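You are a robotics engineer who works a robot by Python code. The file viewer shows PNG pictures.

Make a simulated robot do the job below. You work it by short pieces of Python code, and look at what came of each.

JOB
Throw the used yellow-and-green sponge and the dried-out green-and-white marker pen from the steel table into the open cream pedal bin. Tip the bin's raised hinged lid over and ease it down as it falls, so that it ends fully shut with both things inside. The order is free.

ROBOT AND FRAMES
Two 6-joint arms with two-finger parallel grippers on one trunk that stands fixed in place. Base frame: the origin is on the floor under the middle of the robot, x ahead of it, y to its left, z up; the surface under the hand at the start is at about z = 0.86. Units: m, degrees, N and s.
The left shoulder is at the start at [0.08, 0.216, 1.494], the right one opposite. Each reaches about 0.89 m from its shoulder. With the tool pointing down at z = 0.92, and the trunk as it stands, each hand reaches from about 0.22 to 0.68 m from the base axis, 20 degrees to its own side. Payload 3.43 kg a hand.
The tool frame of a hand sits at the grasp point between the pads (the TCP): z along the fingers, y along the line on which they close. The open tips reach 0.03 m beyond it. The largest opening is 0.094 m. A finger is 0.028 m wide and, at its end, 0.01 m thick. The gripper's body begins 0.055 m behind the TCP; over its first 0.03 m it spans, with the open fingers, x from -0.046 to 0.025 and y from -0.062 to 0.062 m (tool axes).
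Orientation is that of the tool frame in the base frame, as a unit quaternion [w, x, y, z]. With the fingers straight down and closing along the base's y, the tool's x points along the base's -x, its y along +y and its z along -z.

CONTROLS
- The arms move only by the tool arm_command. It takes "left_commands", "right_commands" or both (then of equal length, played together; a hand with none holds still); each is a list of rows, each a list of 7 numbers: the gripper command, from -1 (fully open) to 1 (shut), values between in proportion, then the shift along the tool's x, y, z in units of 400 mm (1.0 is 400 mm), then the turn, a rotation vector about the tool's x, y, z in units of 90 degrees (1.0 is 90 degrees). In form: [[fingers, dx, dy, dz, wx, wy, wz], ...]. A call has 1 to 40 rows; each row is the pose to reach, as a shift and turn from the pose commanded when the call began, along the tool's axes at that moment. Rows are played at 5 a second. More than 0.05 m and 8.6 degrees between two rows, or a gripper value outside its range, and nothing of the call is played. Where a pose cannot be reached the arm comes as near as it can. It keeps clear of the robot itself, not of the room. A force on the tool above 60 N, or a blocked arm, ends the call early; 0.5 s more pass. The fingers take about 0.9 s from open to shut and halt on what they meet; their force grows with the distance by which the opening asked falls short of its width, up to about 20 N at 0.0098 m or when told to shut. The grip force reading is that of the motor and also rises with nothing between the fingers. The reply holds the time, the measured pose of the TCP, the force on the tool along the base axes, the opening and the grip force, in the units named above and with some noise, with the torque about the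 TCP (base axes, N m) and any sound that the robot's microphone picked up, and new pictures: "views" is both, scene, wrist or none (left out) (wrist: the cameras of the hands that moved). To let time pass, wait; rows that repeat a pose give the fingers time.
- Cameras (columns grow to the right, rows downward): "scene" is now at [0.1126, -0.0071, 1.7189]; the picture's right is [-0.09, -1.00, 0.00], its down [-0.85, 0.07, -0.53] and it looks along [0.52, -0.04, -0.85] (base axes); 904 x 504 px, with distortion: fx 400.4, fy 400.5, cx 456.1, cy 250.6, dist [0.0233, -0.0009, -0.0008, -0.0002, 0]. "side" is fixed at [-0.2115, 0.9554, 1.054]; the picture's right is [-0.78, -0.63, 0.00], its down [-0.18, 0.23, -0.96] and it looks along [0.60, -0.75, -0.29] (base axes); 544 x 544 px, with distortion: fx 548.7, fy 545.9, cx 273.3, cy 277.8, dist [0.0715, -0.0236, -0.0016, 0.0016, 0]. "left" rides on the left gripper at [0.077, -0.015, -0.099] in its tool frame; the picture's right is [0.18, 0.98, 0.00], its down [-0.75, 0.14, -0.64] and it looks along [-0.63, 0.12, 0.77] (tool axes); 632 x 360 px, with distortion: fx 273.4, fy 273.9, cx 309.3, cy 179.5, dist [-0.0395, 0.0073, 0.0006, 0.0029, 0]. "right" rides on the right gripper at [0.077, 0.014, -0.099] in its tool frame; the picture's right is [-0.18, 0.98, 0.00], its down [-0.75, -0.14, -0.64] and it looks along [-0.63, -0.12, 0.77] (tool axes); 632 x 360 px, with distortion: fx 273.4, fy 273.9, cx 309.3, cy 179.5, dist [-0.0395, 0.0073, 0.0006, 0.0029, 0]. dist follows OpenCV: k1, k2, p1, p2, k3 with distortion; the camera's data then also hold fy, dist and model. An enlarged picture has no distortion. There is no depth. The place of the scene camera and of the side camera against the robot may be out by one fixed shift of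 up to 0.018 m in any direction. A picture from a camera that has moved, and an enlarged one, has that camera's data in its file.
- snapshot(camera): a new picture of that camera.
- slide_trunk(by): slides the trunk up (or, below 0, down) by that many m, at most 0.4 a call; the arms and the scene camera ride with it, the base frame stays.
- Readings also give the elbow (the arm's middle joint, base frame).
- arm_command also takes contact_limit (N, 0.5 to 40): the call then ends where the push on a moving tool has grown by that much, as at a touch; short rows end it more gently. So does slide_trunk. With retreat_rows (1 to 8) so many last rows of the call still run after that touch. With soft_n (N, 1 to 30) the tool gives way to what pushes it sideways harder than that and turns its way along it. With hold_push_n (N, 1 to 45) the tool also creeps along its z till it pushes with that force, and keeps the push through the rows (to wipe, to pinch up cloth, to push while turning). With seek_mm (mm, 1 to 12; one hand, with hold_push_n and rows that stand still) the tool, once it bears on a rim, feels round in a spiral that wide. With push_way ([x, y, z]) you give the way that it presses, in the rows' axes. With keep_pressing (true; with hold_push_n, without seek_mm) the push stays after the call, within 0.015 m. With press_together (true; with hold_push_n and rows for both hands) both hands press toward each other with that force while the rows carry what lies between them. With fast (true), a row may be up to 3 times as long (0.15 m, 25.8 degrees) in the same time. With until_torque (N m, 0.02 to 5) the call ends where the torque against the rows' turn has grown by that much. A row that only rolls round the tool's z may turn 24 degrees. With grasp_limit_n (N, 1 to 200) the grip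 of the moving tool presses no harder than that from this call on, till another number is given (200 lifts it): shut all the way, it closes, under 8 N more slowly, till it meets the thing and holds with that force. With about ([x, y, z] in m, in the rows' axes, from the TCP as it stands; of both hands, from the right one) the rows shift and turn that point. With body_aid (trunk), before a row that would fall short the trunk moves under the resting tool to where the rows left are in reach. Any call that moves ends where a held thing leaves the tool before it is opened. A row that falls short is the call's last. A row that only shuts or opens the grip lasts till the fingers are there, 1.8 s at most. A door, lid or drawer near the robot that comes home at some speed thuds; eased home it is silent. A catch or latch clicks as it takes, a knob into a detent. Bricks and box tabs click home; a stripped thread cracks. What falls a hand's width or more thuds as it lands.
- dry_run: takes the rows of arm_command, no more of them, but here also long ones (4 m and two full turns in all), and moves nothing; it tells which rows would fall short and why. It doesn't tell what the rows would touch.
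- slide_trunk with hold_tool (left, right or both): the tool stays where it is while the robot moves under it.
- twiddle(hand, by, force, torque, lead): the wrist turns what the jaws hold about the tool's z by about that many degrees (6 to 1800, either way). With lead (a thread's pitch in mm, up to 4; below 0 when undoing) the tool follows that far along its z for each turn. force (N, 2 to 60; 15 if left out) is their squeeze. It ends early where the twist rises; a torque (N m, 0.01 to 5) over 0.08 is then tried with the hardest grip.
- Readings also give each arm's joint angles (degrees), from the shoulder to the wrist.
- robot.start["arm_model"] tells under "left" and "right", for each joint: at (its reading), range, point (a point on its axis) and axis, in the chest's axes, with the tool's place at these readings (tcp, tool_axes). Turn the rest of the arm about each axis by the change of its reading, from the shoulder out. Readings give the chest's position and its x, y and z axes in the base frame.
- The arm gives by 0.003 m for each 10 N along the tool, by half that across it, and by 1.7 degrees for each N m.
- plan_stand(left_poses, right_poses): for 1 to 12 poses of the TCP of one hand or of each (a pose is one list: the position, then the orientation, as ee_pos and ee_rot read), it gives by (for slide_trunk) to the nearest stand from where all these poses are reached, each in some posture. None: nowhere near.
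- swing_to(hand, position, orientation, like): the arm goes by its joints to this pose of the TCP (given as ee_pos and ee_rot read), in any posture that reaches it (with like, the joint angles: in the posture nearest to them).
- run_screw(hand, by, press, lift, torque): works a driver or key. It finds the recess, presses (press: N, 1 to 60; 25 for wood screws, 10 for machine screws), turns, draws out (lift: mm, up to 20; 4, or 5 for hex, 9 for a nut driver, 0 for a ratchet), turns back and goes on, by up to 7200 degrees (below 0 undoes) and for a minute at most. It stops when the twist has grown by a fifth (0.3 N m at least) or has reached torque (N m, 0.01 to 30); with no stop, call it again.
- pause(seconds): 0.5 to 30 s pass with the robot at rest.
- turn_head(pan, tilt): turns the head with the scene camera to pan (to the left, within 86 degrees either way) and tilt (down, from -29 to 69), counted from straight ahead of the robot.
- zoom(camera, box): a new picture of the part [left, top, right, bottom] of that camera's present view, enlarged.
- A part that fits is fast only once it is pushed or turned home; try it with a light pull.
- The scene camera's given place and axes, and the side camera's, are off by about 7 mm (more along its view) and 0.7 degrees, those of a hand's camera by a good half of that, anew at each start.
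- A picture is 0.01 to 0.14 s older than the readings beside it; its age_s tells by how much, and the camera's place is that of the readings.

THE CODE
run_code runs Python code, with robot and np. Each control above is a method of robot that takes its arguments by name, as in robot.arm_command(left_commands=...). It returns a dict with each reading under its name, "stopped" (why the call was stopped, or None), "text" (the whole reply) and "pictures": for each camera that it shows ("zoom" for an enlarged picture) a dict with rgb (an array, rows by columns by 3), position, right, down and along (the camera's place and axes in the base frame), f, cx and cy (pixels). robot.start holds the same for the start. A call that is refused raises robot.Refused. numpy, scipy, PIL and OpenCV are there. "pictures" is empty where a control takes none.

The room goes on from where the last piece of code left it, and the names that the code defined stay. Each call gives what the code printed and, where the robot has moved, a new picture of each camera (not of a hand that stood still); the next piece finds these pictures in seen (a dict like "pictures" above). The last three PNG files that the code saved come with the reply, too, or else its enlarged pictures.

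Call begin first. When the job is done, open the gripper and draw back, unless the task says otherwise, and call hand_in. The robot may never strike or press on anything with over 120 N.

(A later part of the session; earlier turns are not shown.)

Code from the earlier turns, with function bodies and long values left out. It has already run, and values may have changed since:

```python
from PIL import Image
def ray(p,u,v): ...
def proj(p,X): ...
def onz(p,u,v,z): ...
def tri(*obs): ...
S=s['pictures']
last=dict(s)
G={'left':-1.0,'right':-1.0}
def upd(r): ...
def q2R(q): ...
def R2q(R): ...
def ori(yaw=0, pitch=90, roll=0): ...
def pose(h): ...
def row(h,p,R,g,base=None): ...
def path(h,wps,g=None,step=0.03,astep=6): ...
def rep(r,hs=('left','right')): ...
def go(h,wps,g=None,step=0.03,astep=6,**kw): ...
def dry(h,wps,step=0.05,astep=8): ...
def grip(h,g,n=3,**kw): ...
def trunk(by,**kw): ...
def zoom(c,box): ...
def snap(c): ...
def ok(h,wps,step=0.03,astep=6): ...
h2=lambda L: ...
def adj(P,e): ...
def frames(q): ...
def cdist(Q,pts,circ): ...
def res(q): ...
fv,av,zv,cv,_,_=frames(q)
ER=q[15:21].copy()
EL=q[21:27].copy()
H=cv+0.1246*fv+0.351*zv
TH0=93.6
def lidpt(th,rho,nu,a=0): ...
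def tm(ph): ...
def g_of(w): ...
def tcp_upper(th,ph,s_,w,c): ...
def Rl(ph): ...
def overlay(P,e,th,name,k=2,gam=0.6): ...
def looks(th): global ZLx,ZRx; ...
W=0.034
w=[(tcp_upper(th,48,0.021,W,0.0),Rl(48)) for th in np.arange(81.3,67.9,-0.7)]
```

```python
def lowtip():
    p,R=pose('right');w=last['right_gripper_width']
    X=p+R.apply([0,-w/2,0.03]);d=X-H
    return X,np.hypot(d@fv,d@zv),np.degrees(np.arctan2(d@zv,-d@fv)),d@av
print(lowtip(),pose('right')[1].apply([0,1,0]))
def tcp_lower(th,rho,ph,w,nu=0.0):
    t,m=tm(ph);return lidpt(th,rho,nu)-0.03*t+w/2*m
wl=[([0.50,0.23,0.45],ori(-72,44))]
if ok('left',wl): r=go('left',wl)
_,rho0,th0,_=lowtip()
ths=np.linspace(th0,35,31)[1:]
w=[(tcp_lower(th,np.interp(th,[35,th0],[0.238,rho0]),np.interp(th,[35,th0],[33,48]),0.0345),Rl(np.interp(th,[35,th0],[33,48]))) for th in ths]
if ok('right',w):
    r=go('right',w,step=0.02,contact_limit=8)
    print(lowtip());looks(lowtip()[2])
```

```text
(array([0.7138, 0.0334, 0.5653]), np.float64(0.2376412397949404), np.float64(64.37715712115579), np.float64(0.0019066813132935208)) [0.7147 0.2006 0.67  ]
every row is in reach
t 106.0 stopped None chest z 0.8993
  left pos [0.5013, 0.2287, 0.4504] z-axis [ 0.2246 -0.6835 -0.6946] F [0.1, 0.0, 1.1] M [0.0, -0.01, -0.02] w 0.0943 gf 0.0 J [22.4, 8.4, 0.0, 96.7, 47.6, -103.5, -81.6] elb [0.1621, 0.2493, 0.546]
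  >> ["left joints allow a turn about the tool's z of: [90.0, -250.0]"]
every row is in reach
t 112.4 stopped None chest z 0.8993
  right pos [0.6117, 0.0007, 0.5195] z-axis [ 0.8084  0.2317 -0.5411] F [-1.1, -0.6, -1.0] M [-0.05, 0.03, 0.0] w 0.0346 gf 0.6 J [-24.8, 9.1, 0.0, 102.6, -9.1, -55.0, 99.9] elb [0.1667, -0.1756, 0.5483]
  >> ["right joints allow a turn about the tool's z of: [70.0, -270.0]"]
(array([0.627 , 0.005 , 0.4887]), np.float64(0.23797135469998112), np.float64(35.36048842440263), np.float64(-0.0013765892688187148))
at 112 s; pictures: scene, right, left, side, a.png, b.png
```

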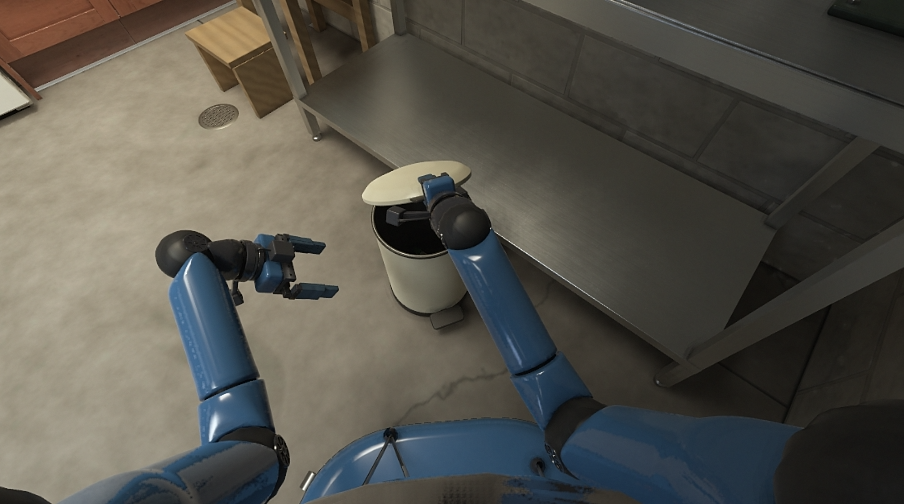

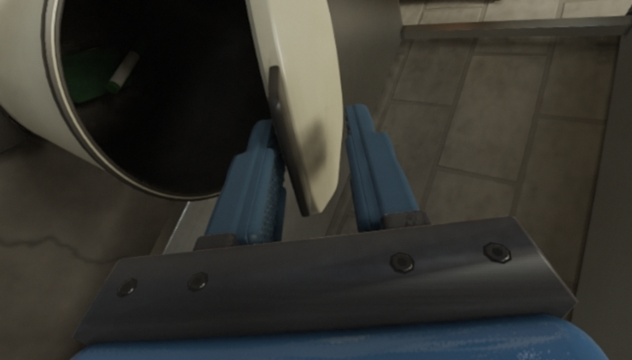

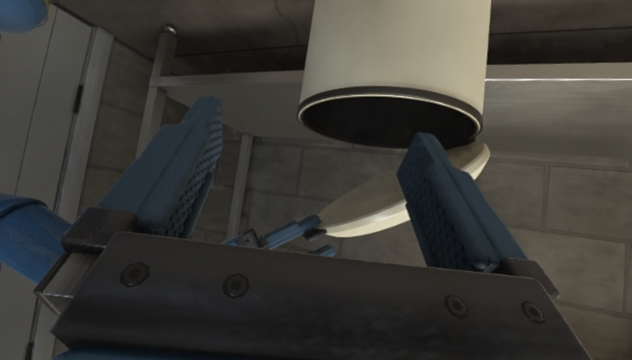

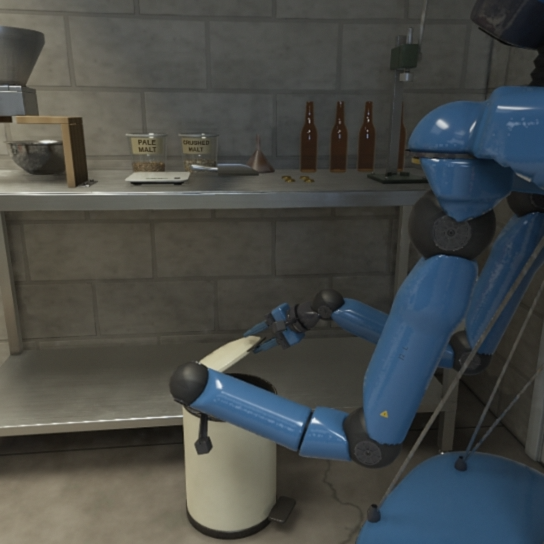

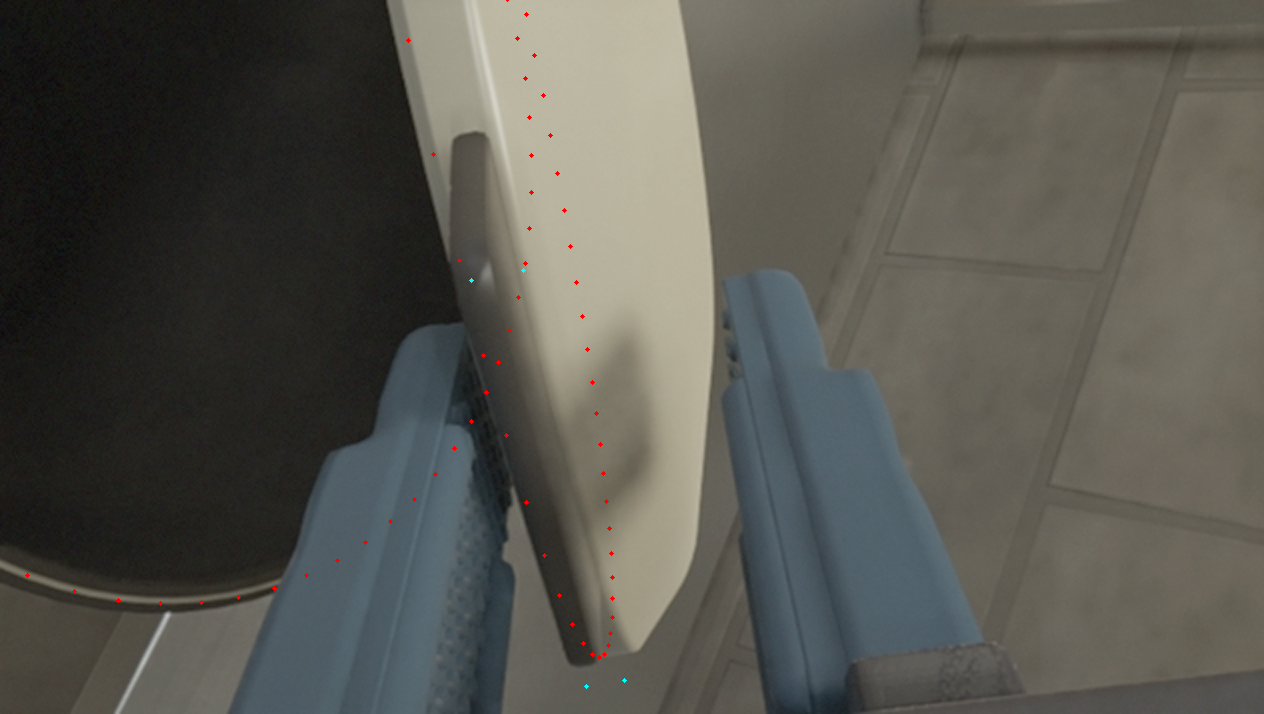

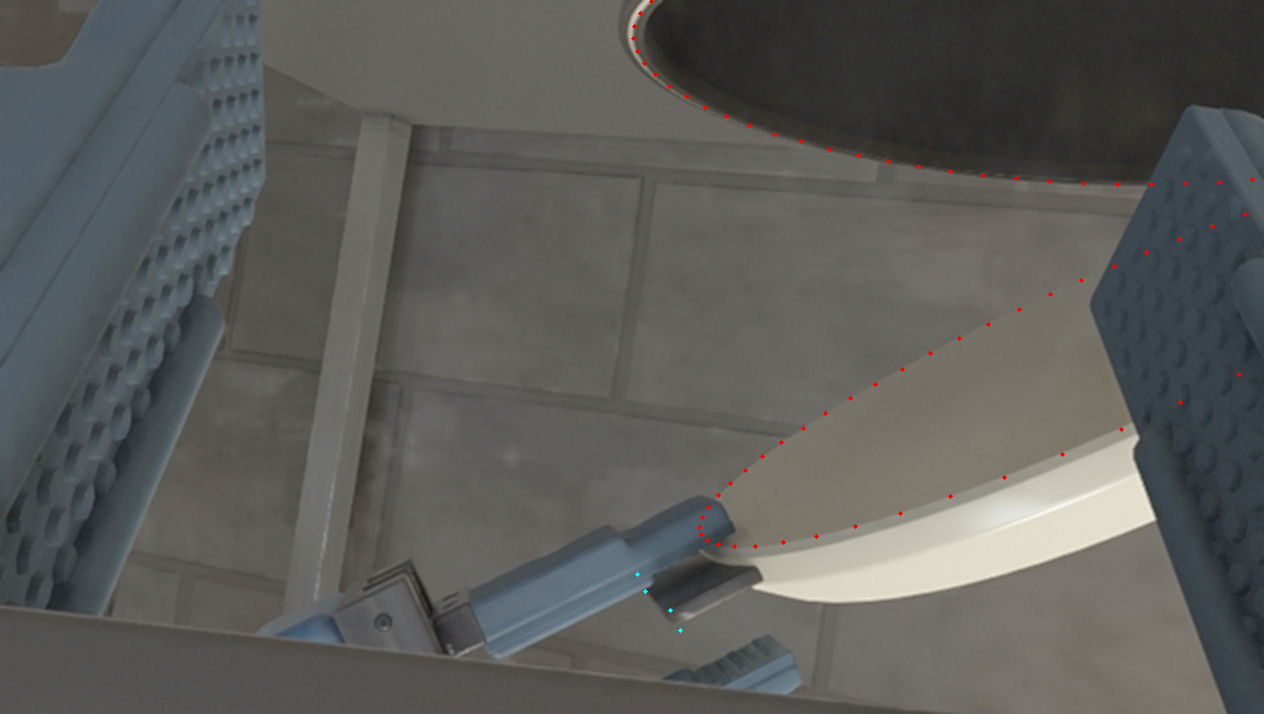

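```python
_,rho0,th0,_=lowtip()
ths=np.linspace(th0,9,31)[1:]
w=[(tcp_lower(th,np.interp(th,[9,th0],[0.240,rho0]),np.interp(th,[9,th0],[22,33]),0.0345),Rl(np.interp(th,[9,th0],[22,33]))) for th in ths]
if ok('right',w+[(tcp_lower(-3,0.254,20,0.0345),Rl(20)),(tcp_lower(-3,0.30,20,0.0345),Rl(20))]):
    r=go('right',w,step=0.02,contact_limit=8)
    print(lowtip())
    def looks(th):
        global ZRx,ZLx
        ZRx=zoom('right',[180,30,420,230]);overlay(ZRx,ER,th,'a.png')
        ZLx=zoom('left',[235,85,365,160]);overlay(ZLx,EL,th,'b.png')
    looks(lowtip()[2])
```

```text
every row is in reach
t 118.7 stopped None chest z 0.8993
  right pos [0.5641, -0.0119, 0.4148] z-axis [ 0.8891  0.2577 -0.3784] F [0.5, -0.8, -0.6] M [-0.01, 0.03, 0.0] w 0.0346 gf 0.5 J [-26.7, -2.5, 0.0, 91.5, -25.5, -23.5, 117.7] elb [0.1008, -0.2057, 0.5348]
  >> ["right joints allow a turn about the tool's z of: [50.0, -290.0]"]
(array([ 0.5845, -0.006 ,  0.3874]), np.float64(0.24071807706701356), np.float64(8.705783706094373), np.float64(-0.00022408442842706264))
at 119 s; pictures: scene, right, side, a.png, b.png
```

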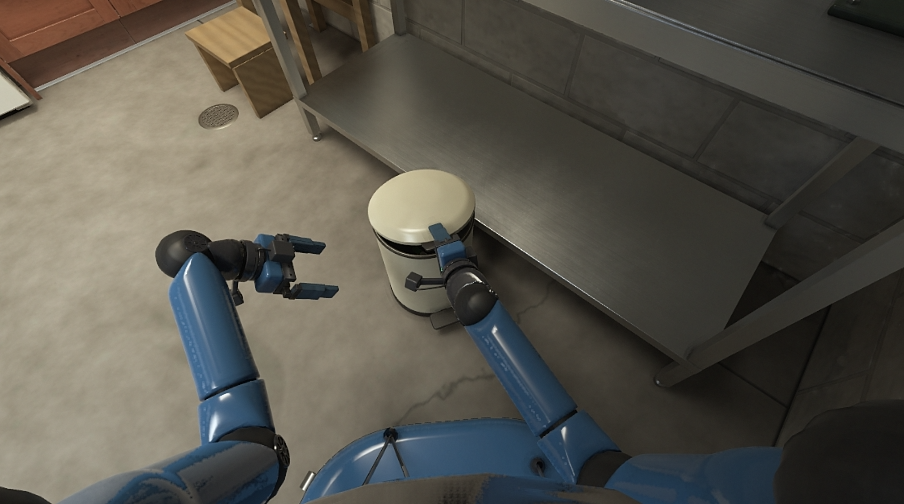

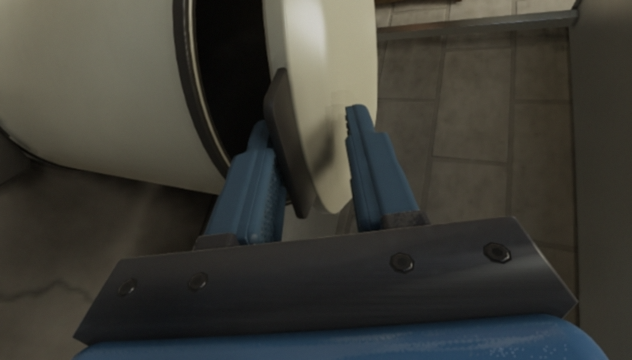

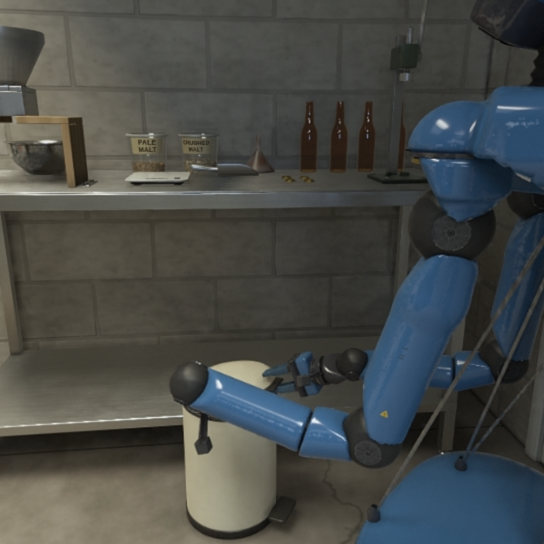

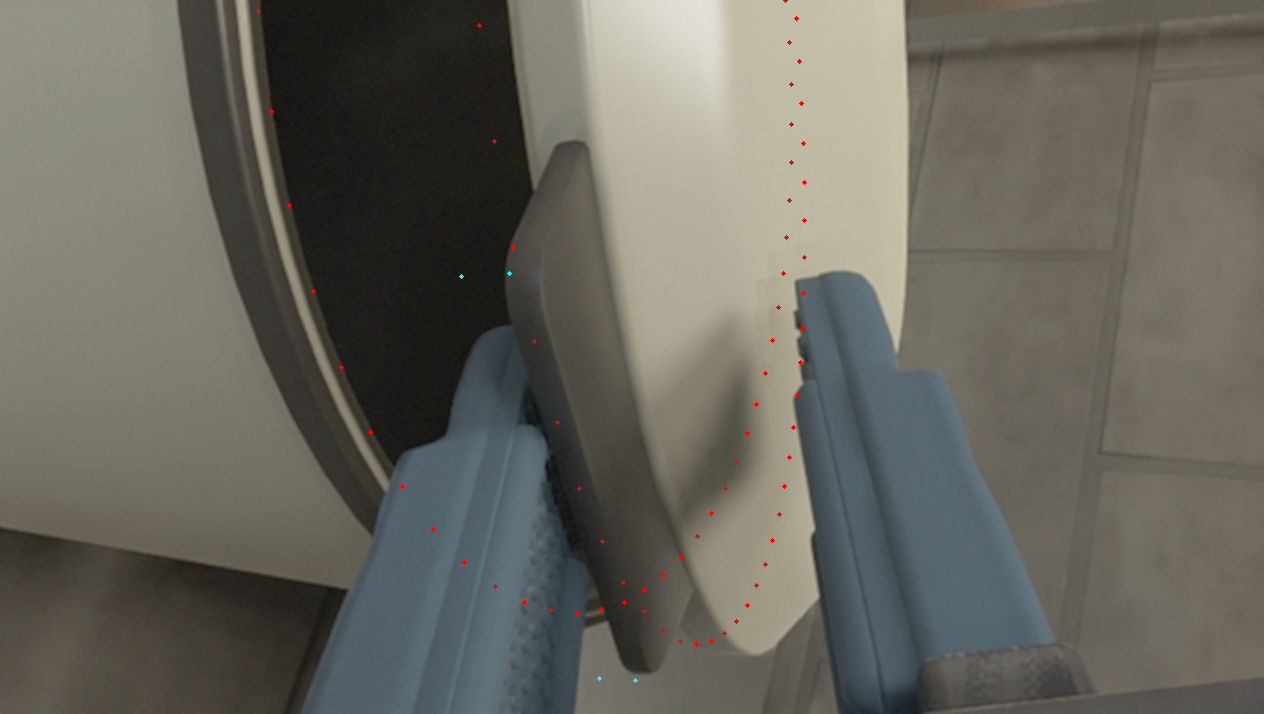

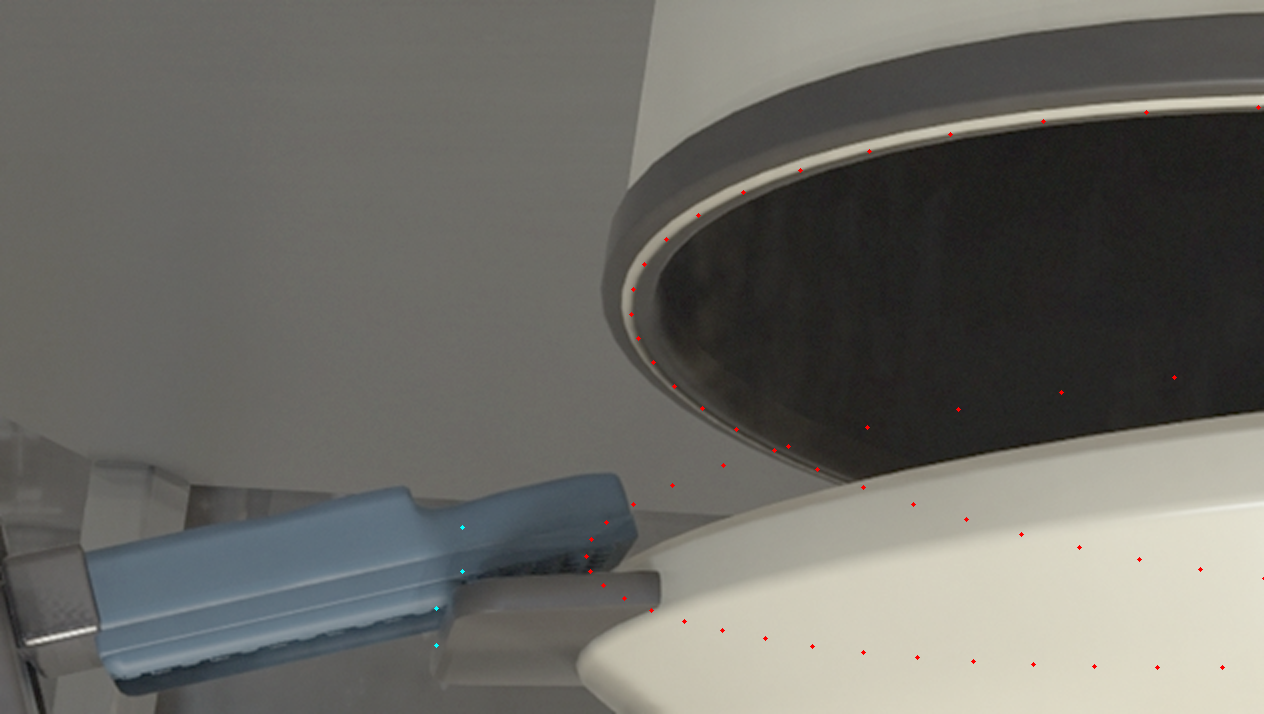

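```python
_,rho0,th0,_=lowtip()
rows=[]
for w_ in np.linspace(0.0345,0.0585,7)[1:]:
    rows+= [row('right',tcp_lower(th0,rho0,22,w_),Rl(22),g_of(w_-0.0005))]*2
G['right']=g_of(0.058)
r=upd(robot.arm_command(right_commands=rows));rep(r,('right',));print(lowtip())
W=last['right_gripper_width']
w=[(tcp_lower(th,rho,22,W),Rl(22)) for th,rho in zip(np.linspace(th0,6,13)[1:],np.linspace(rho0,0.2525,13)[1:])]
r=go('right',w,step=0.02,contact_limit=6);print(lowtip())
looks(lowtip()[2])
```

```text
t 121.2 stopped None chest z 0.8993
  right pos [0.5679, -0.0108, 0.426] z-axis [ 0.892   0.2528 -0.3747] F [-1.1, -0.4, -0.7] M [0.02, 0.01, -0.04] w 0.0584 gf 0.4 J [-26.6, -2.1, 0.0, 92.8, -24.1, -25.0, 116.1] elb [0.1007, -0.2064, 0.5365]
  >> ["right joints allow a turn about the tool's z of: [50.0, -290.0]"]
(array([ 0.5841, -0.0062,  0.3877]), np.float64(0.24114488585348998), np.float64(8.750796948604293), np.float64(-0.000316630821570481))
t 123.9 stopped None chest z 0.8993
  right pos [0.5557, -0.0137, 0.4151] z-axis [ 0.8922  0.2539 -0.3734] F [0.0, -0.3, -1.2] M [0.02, 0.04, -0.01] w 0.0583 gf 0.1 J [-27.1, -3.8, 0.0, 92.7, -27.0, -23.5, 119.1] elb [0.0925, -0.211, 0.5376]
  >> ["right joints allow a turn about the tool's z of: [50.0, -290.0]"]
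(array([ 0.572 , -0.009 ,  0.3769]), np.float64(0.25212419321922686), np.float64(5.886151578275225), np.float64(0.00031166078951617))
at 124 s; pictures: scene, right, side, a.png, b.png
```

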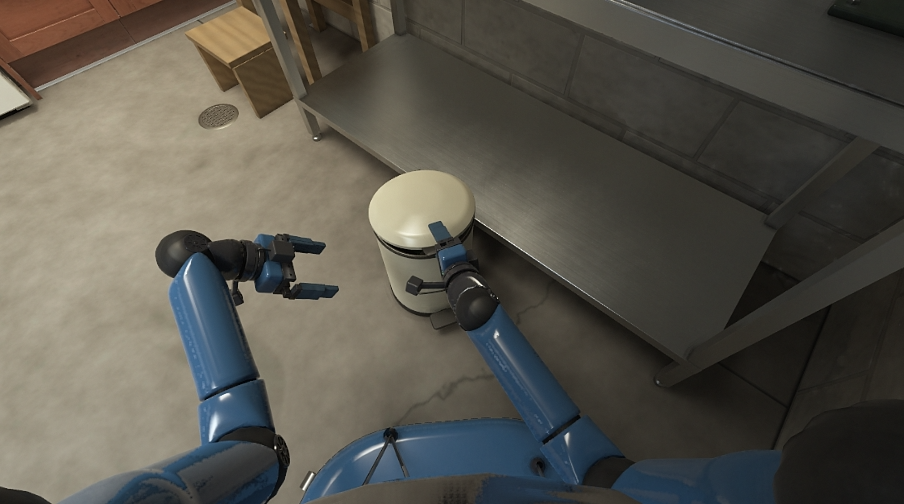

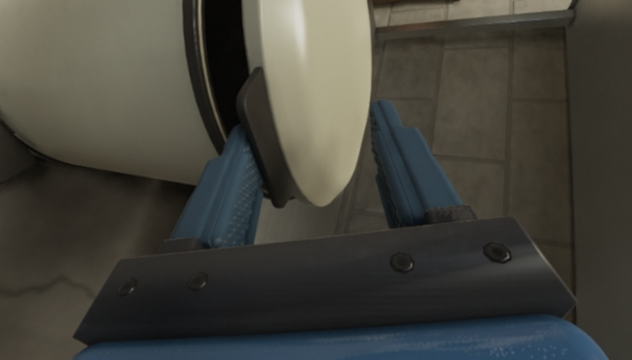

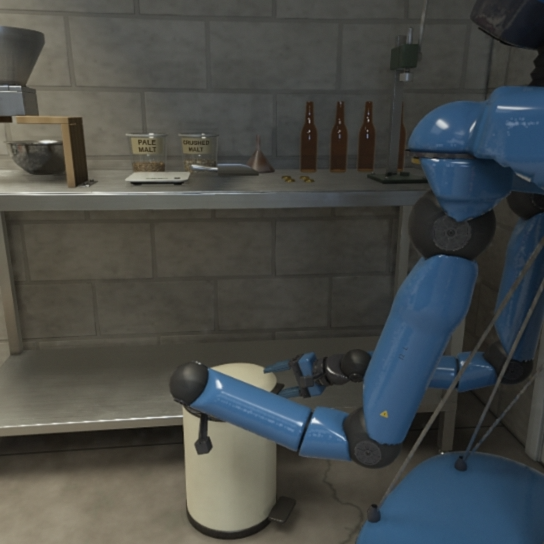

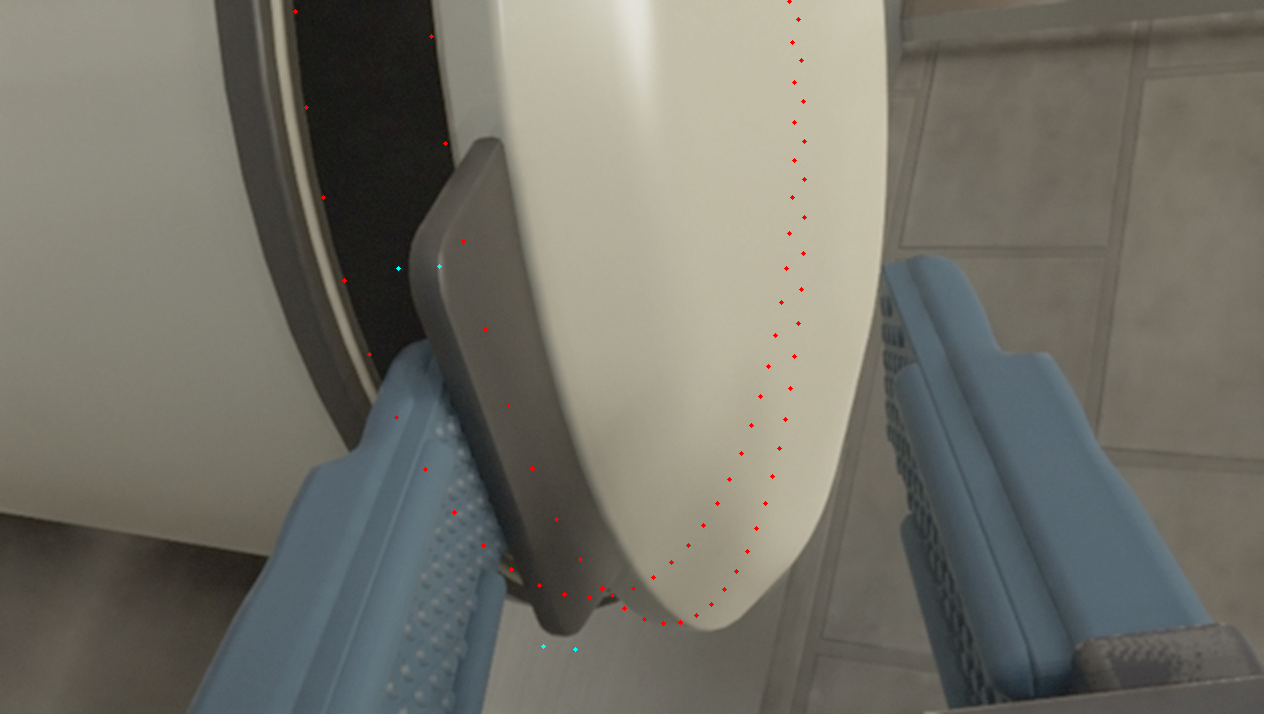

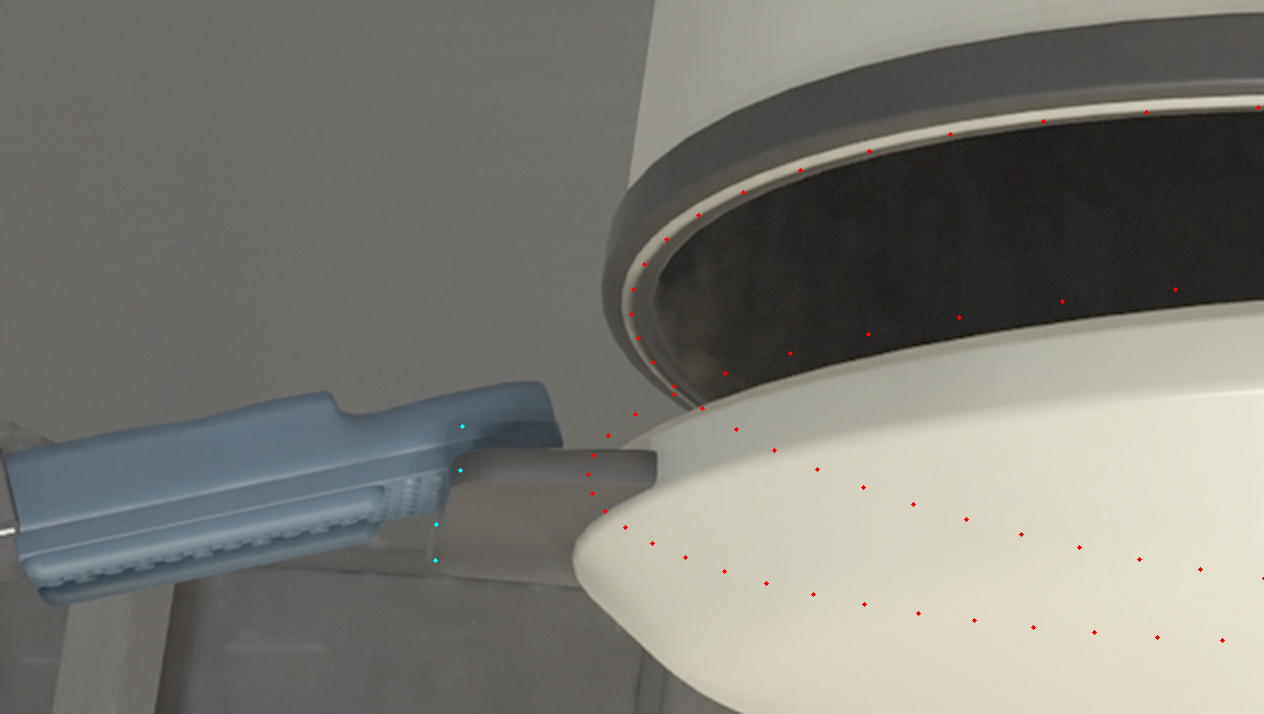

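```python
_,rho0,th0,_=lowtip()
w=[(tcp_lower(th,rho,22,W),Rl(22)) for th,rho in zip(np.linspace(th0,-2.8,37)[1:],np.linspace(rho0,0.254,37)[1:])]
r=go('right',w,step=0.02,contact_limit=6);print(lowtip())
looks(0)
```

```text
t 131.3 stopped None chest z 0.8993
  right pos [0.5529, -0.0151, 0.377] z-axis [ 0.8894  0.2627 -0.374 ] F [-0.4, 0.7, -0.6] M [-0.01, -0.03, -0.01] w 0.0582 gf 0.0 J [-26.9, -3.3, 0.0, 85.2, -34.9, -17.2, 127.5] elb [0.0948, -0.2081, 0.5335]
  >> ["right joints allow a turn about the tool's z of: [40.0, -300.0]"]
(array([ 0.5691, -0.0103,  0.3388]), np.float64(0.25417284644426863), np.float64(-2.7532069524612854), np.float64(-0.00015385143807612864))
at 131 s; pictures: scene, right, side, a.png, b.png
```

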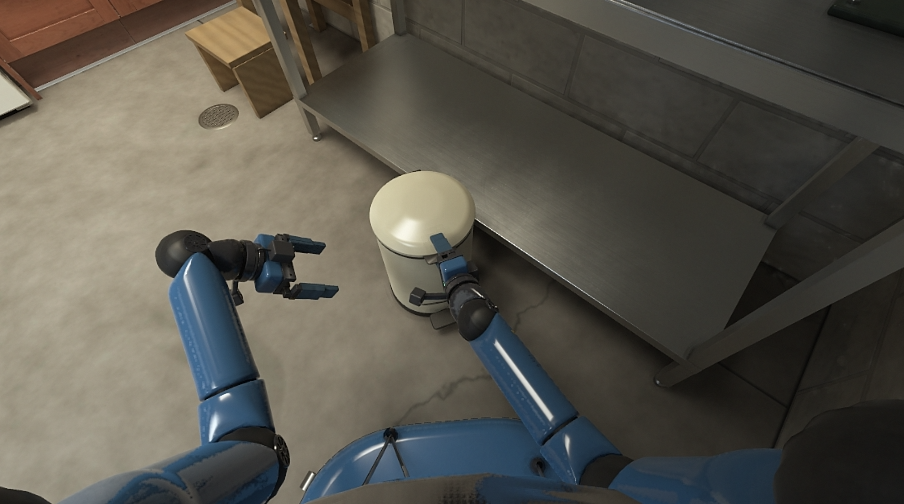

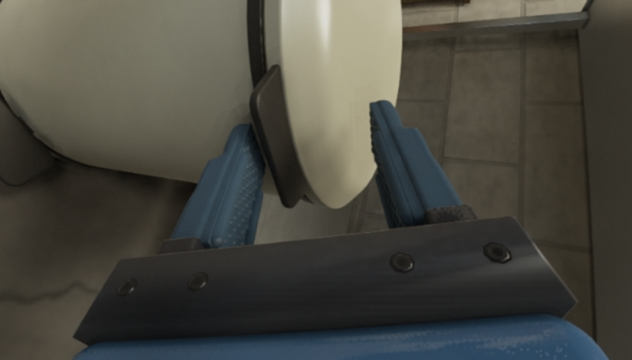

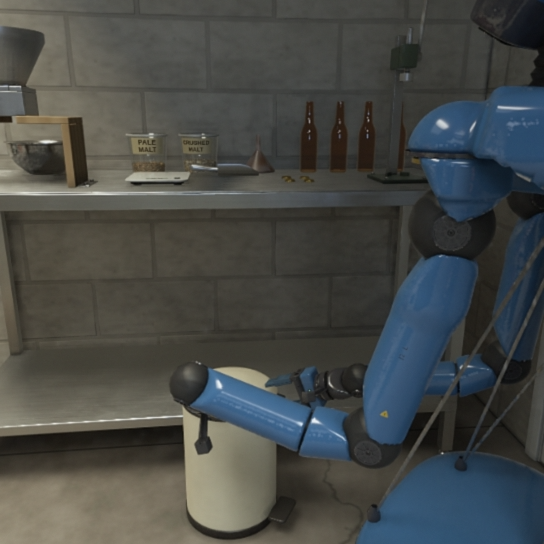

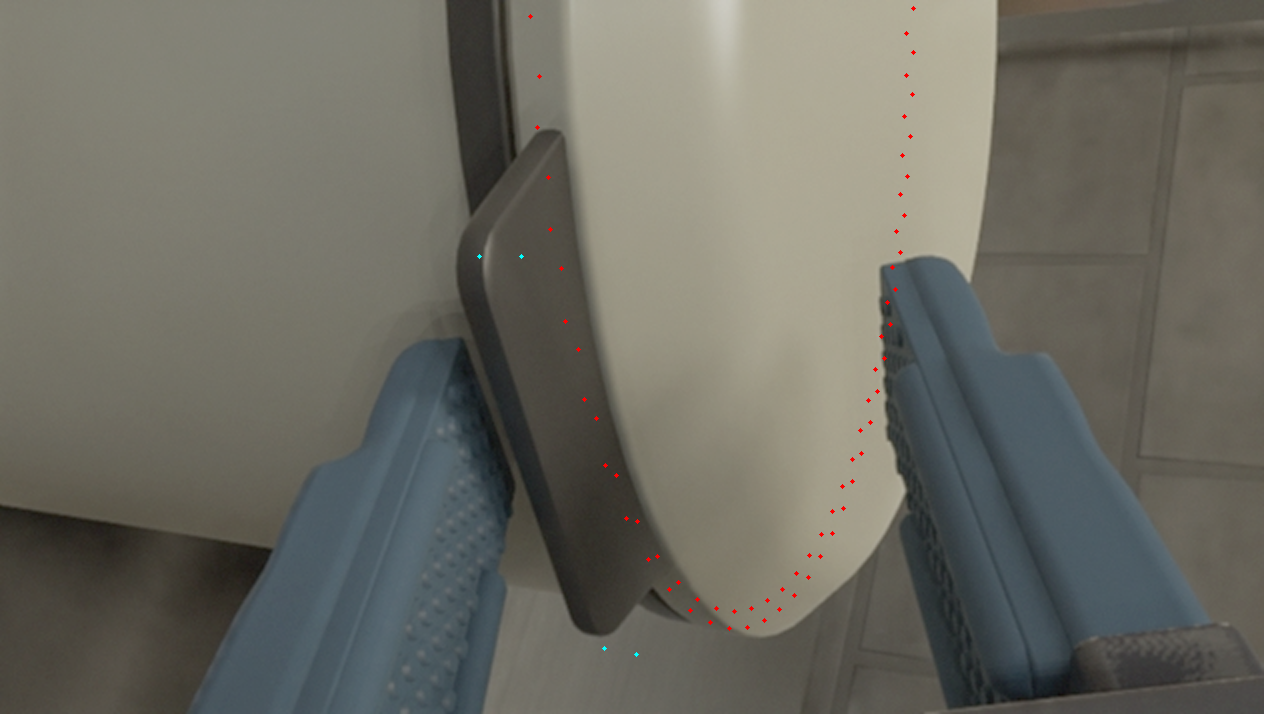

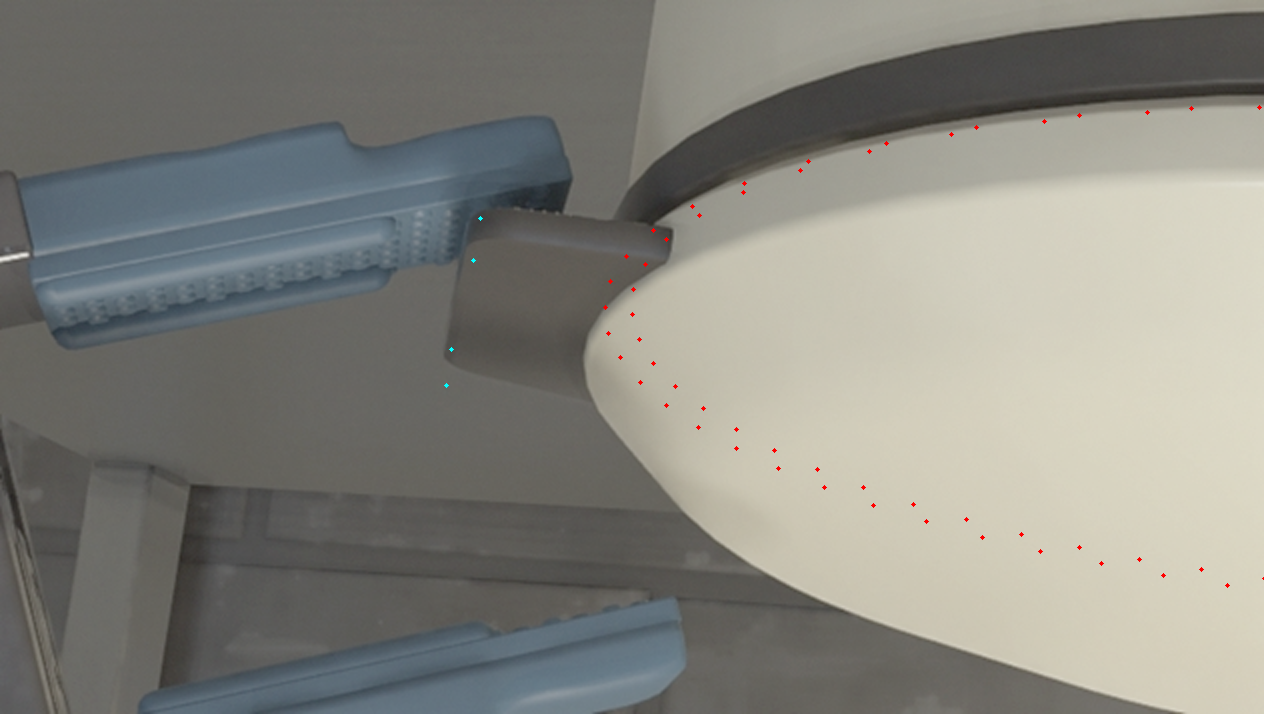

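```python
p,R=pose('right')
w=[(p-0.004*zv-0.003*fv,None),(p-0.004*zv-0.045*fv,None)]
if ok('right',w,0.008):
    r=go('right',w,step=0.008,contact_limit=5)
    p,R=pose('right')
    w=[(p+0.08*zv,Rl(35)),([0.50,-0.05,0.54],Rl(55))]
    if ok('right',w): r=go('right',w,g=-1,step=0.02)
ZLx=zoom('left',[270,60,500,190]);Image.fromarray(ZLx['rgb']).save('a.png')
w=[([0.50,0.32,0.52],ori(-20,65))]
if ok('left',w): r=go('left',w)
```

```text
every row is in reach
t 133.6 stopped None chest z 0.8993
  right pos [0.5098, -0.0284, 0.3733] z-axis [ 0.8894  0.2627 -0.374 ] F [0.1, 0.5, 0.4] M [0.01, -0.04, 0.0] w 0.0582 gf 0.0 J [-28.6, -10.0, 0.0, 91.0, -40.6, -17.5, 133.8] elb [0.0575, -0.2282, 0.5368]
  >> ["right joints allow a turn about the tool's z of: [40.0, -300.0]"]
every row is in reach
t 135.9 stopped None chest z 0.8993
  right pos [0.4993, -0.0479, 0.5389] z-axis [ 0.5545  0.1607 -0.8165] F [0.3, 1.5, 0.3] M [0.01, -0.01, -0.01] w 0.0941 gf 0.0 J [-23.7, 3.9, 0.0, 124.3, -4.3, -93.3, 95.9] elb [0.136, -0.1909, 0.5404]
  >> ["right joints allow a turn about the tool's z of: [70.0, -260.0]"]
every row is in reach
t 138.4 stopped None chest z 0.8993
  left pos [0.4984, 0.3196, 0.5199] z-axis [ 0.4022 -0.146  -0.9038] F [-0.3, -0.3, 0.9] M [0.05, -0.01, 0.01] w 0.0943 gf 0.0 J [21.8, 7.8, 0.0, 119.1, 17.3, -106.7, -33.9] elb [0.1614, 0.2502, 0.5455]
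  >> ["left joints allow a turn about the tool's z of: [130.0, -200.0]"]
at 138 s; pictures: scene, right, left, side, a.png
```

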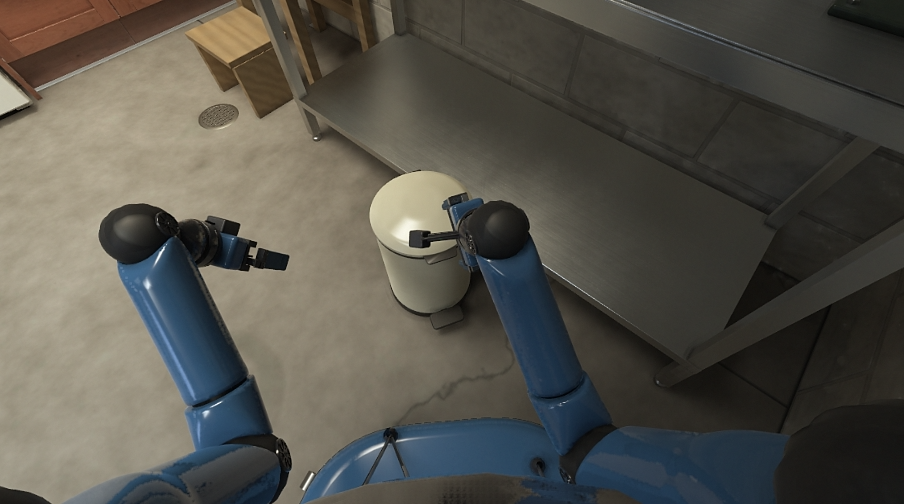

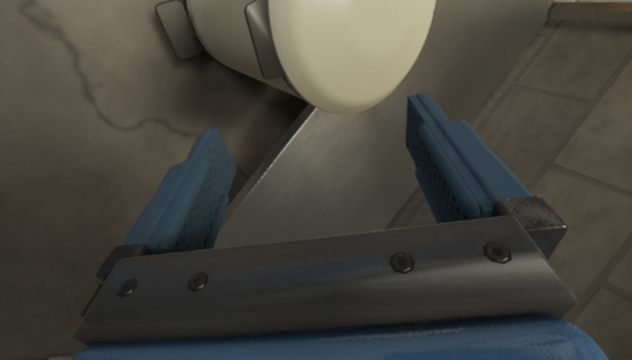

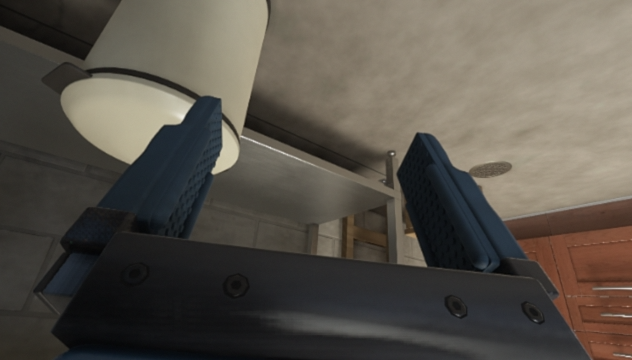

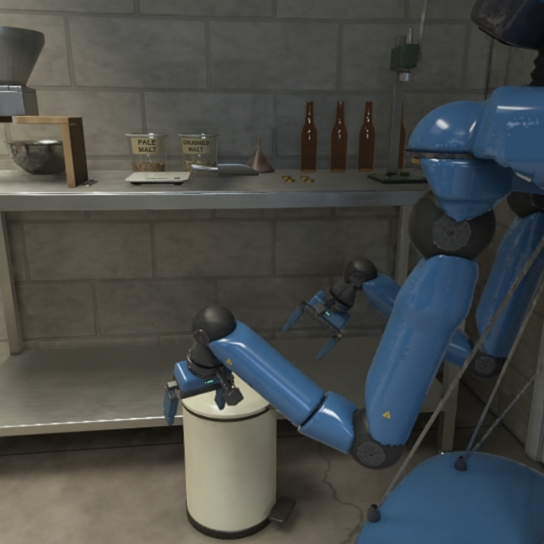

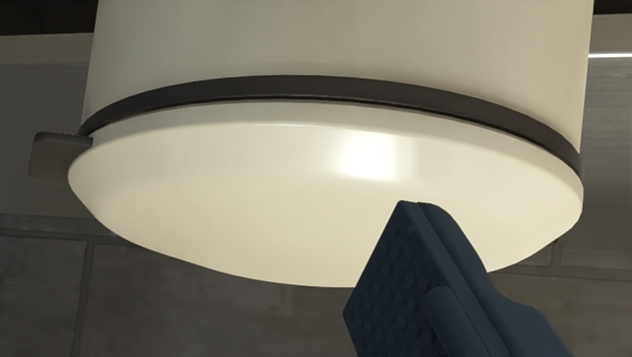

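```python
r=trunk(0.3);r=trunk(0.294)
a=zoom('side',[120,270,340,544]);b=snap('scene')
Image.fromarray(a['rgb']).save('a.png')
Image.fromarray(np.vstack([S['scene']['rgb'],b['rgb']])).save('b.png')
```

```text
t 142.5 stopped None chest z 1.197
  left pos [0.4985, 0.3201, 0.8192] z-axis [ 0.4001 -0.1465 -0.9047] F [0.1, -1.1, 0.1] M [0.0, 0.0, 0.0] w 0.0943 gf 0.0 J [21.9, 7.9, 0.0, 119.3, 17.4, -107.0, -33.9] elb [0.1569, 0.2467, 0.8427]
  right pos [0.4998, -0.0482, 0.8388] z-axis [ 0.5549  0.158  -0.8167] F [0.7, 0.0, 0.0] M [0.0, -0.01, 0.01] w 0.0941 gf 0.0 J [-23.8, 4.1, 0.0, 124.4, -4.4, -93.5, 95.9] elb [0.1358, -0.1903, 0.8385]
t 146.7 stopped None chest z 1.4909
  left pos [0.4993, 0.3218, 1.1145] z-axis [ 0.4001 -0.1465 -0.9047] F [-0.2, -1.0, 0.0] M [-0.01, 0.02, 0.03] w 0.0943 gf 0.0 J [21.9, 7.9, 0.0, 119.2, 17.3, -107.0, -33.9] elb [0.1607, 0.2475, 1.1379]
  right pos [0.5, -0.0481, 1.1321] z-axis [ 0.5549  0.158  -0.8167] F [-0.2, 0.0, 0.2] M [0.01, -0.04, -0.01] w 0.0941 gf 0.0 J [-23.7, 4.0, 0.0, 124.4, -4.4, -93.4, 95.9] elb [0.137, -0.1912, 1.1344]
at 147 s; pictures: scene, right, left, side, a.png, b.png
```

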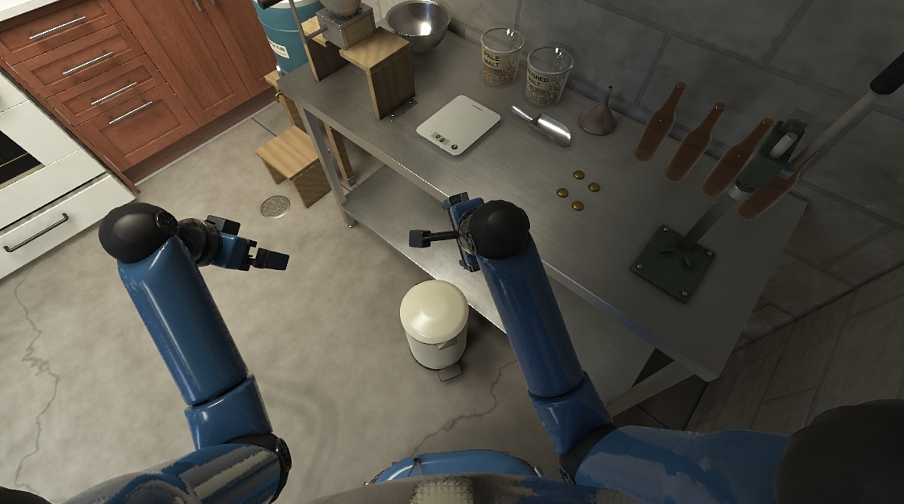

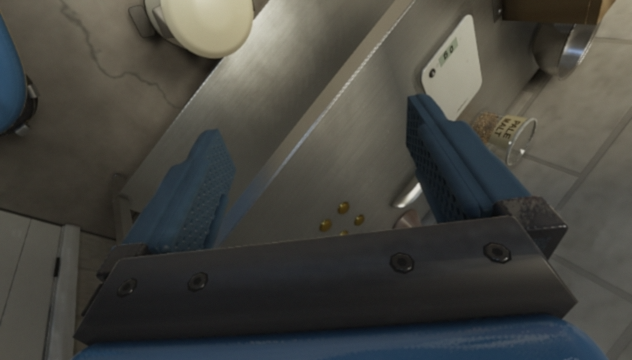

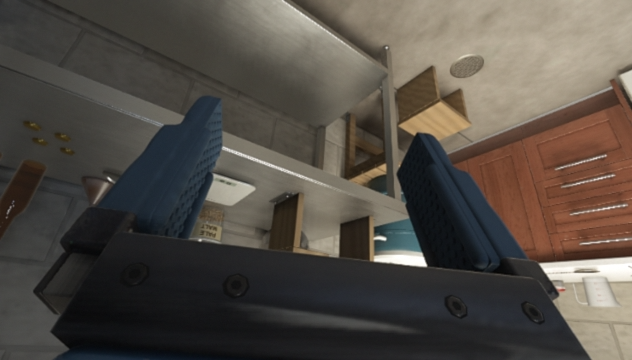

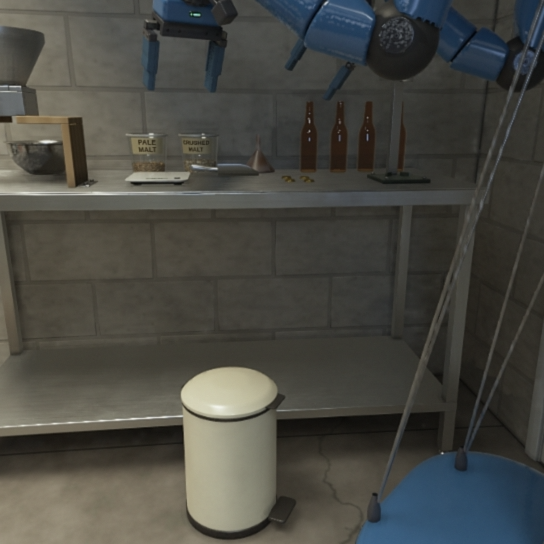

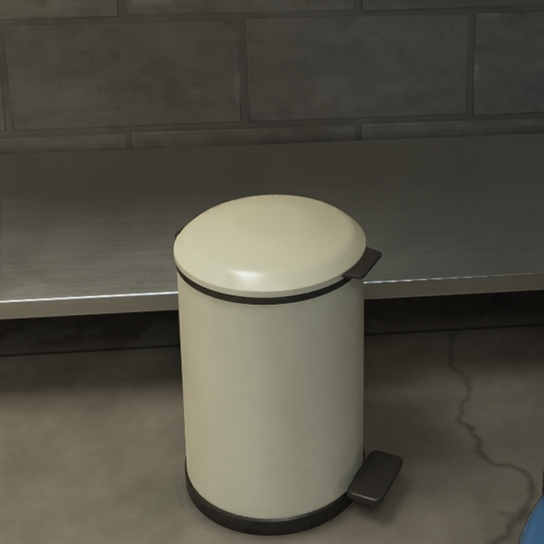

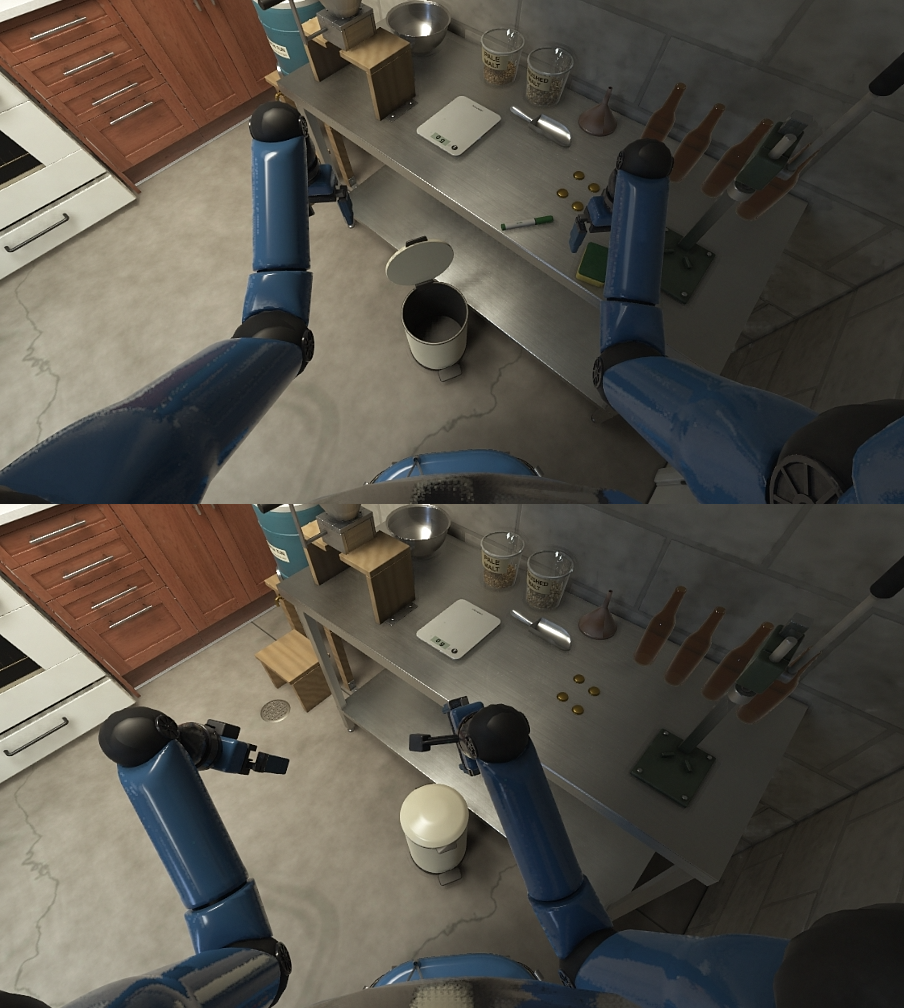

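Request:
hand_in()

```text
Handed in.
```

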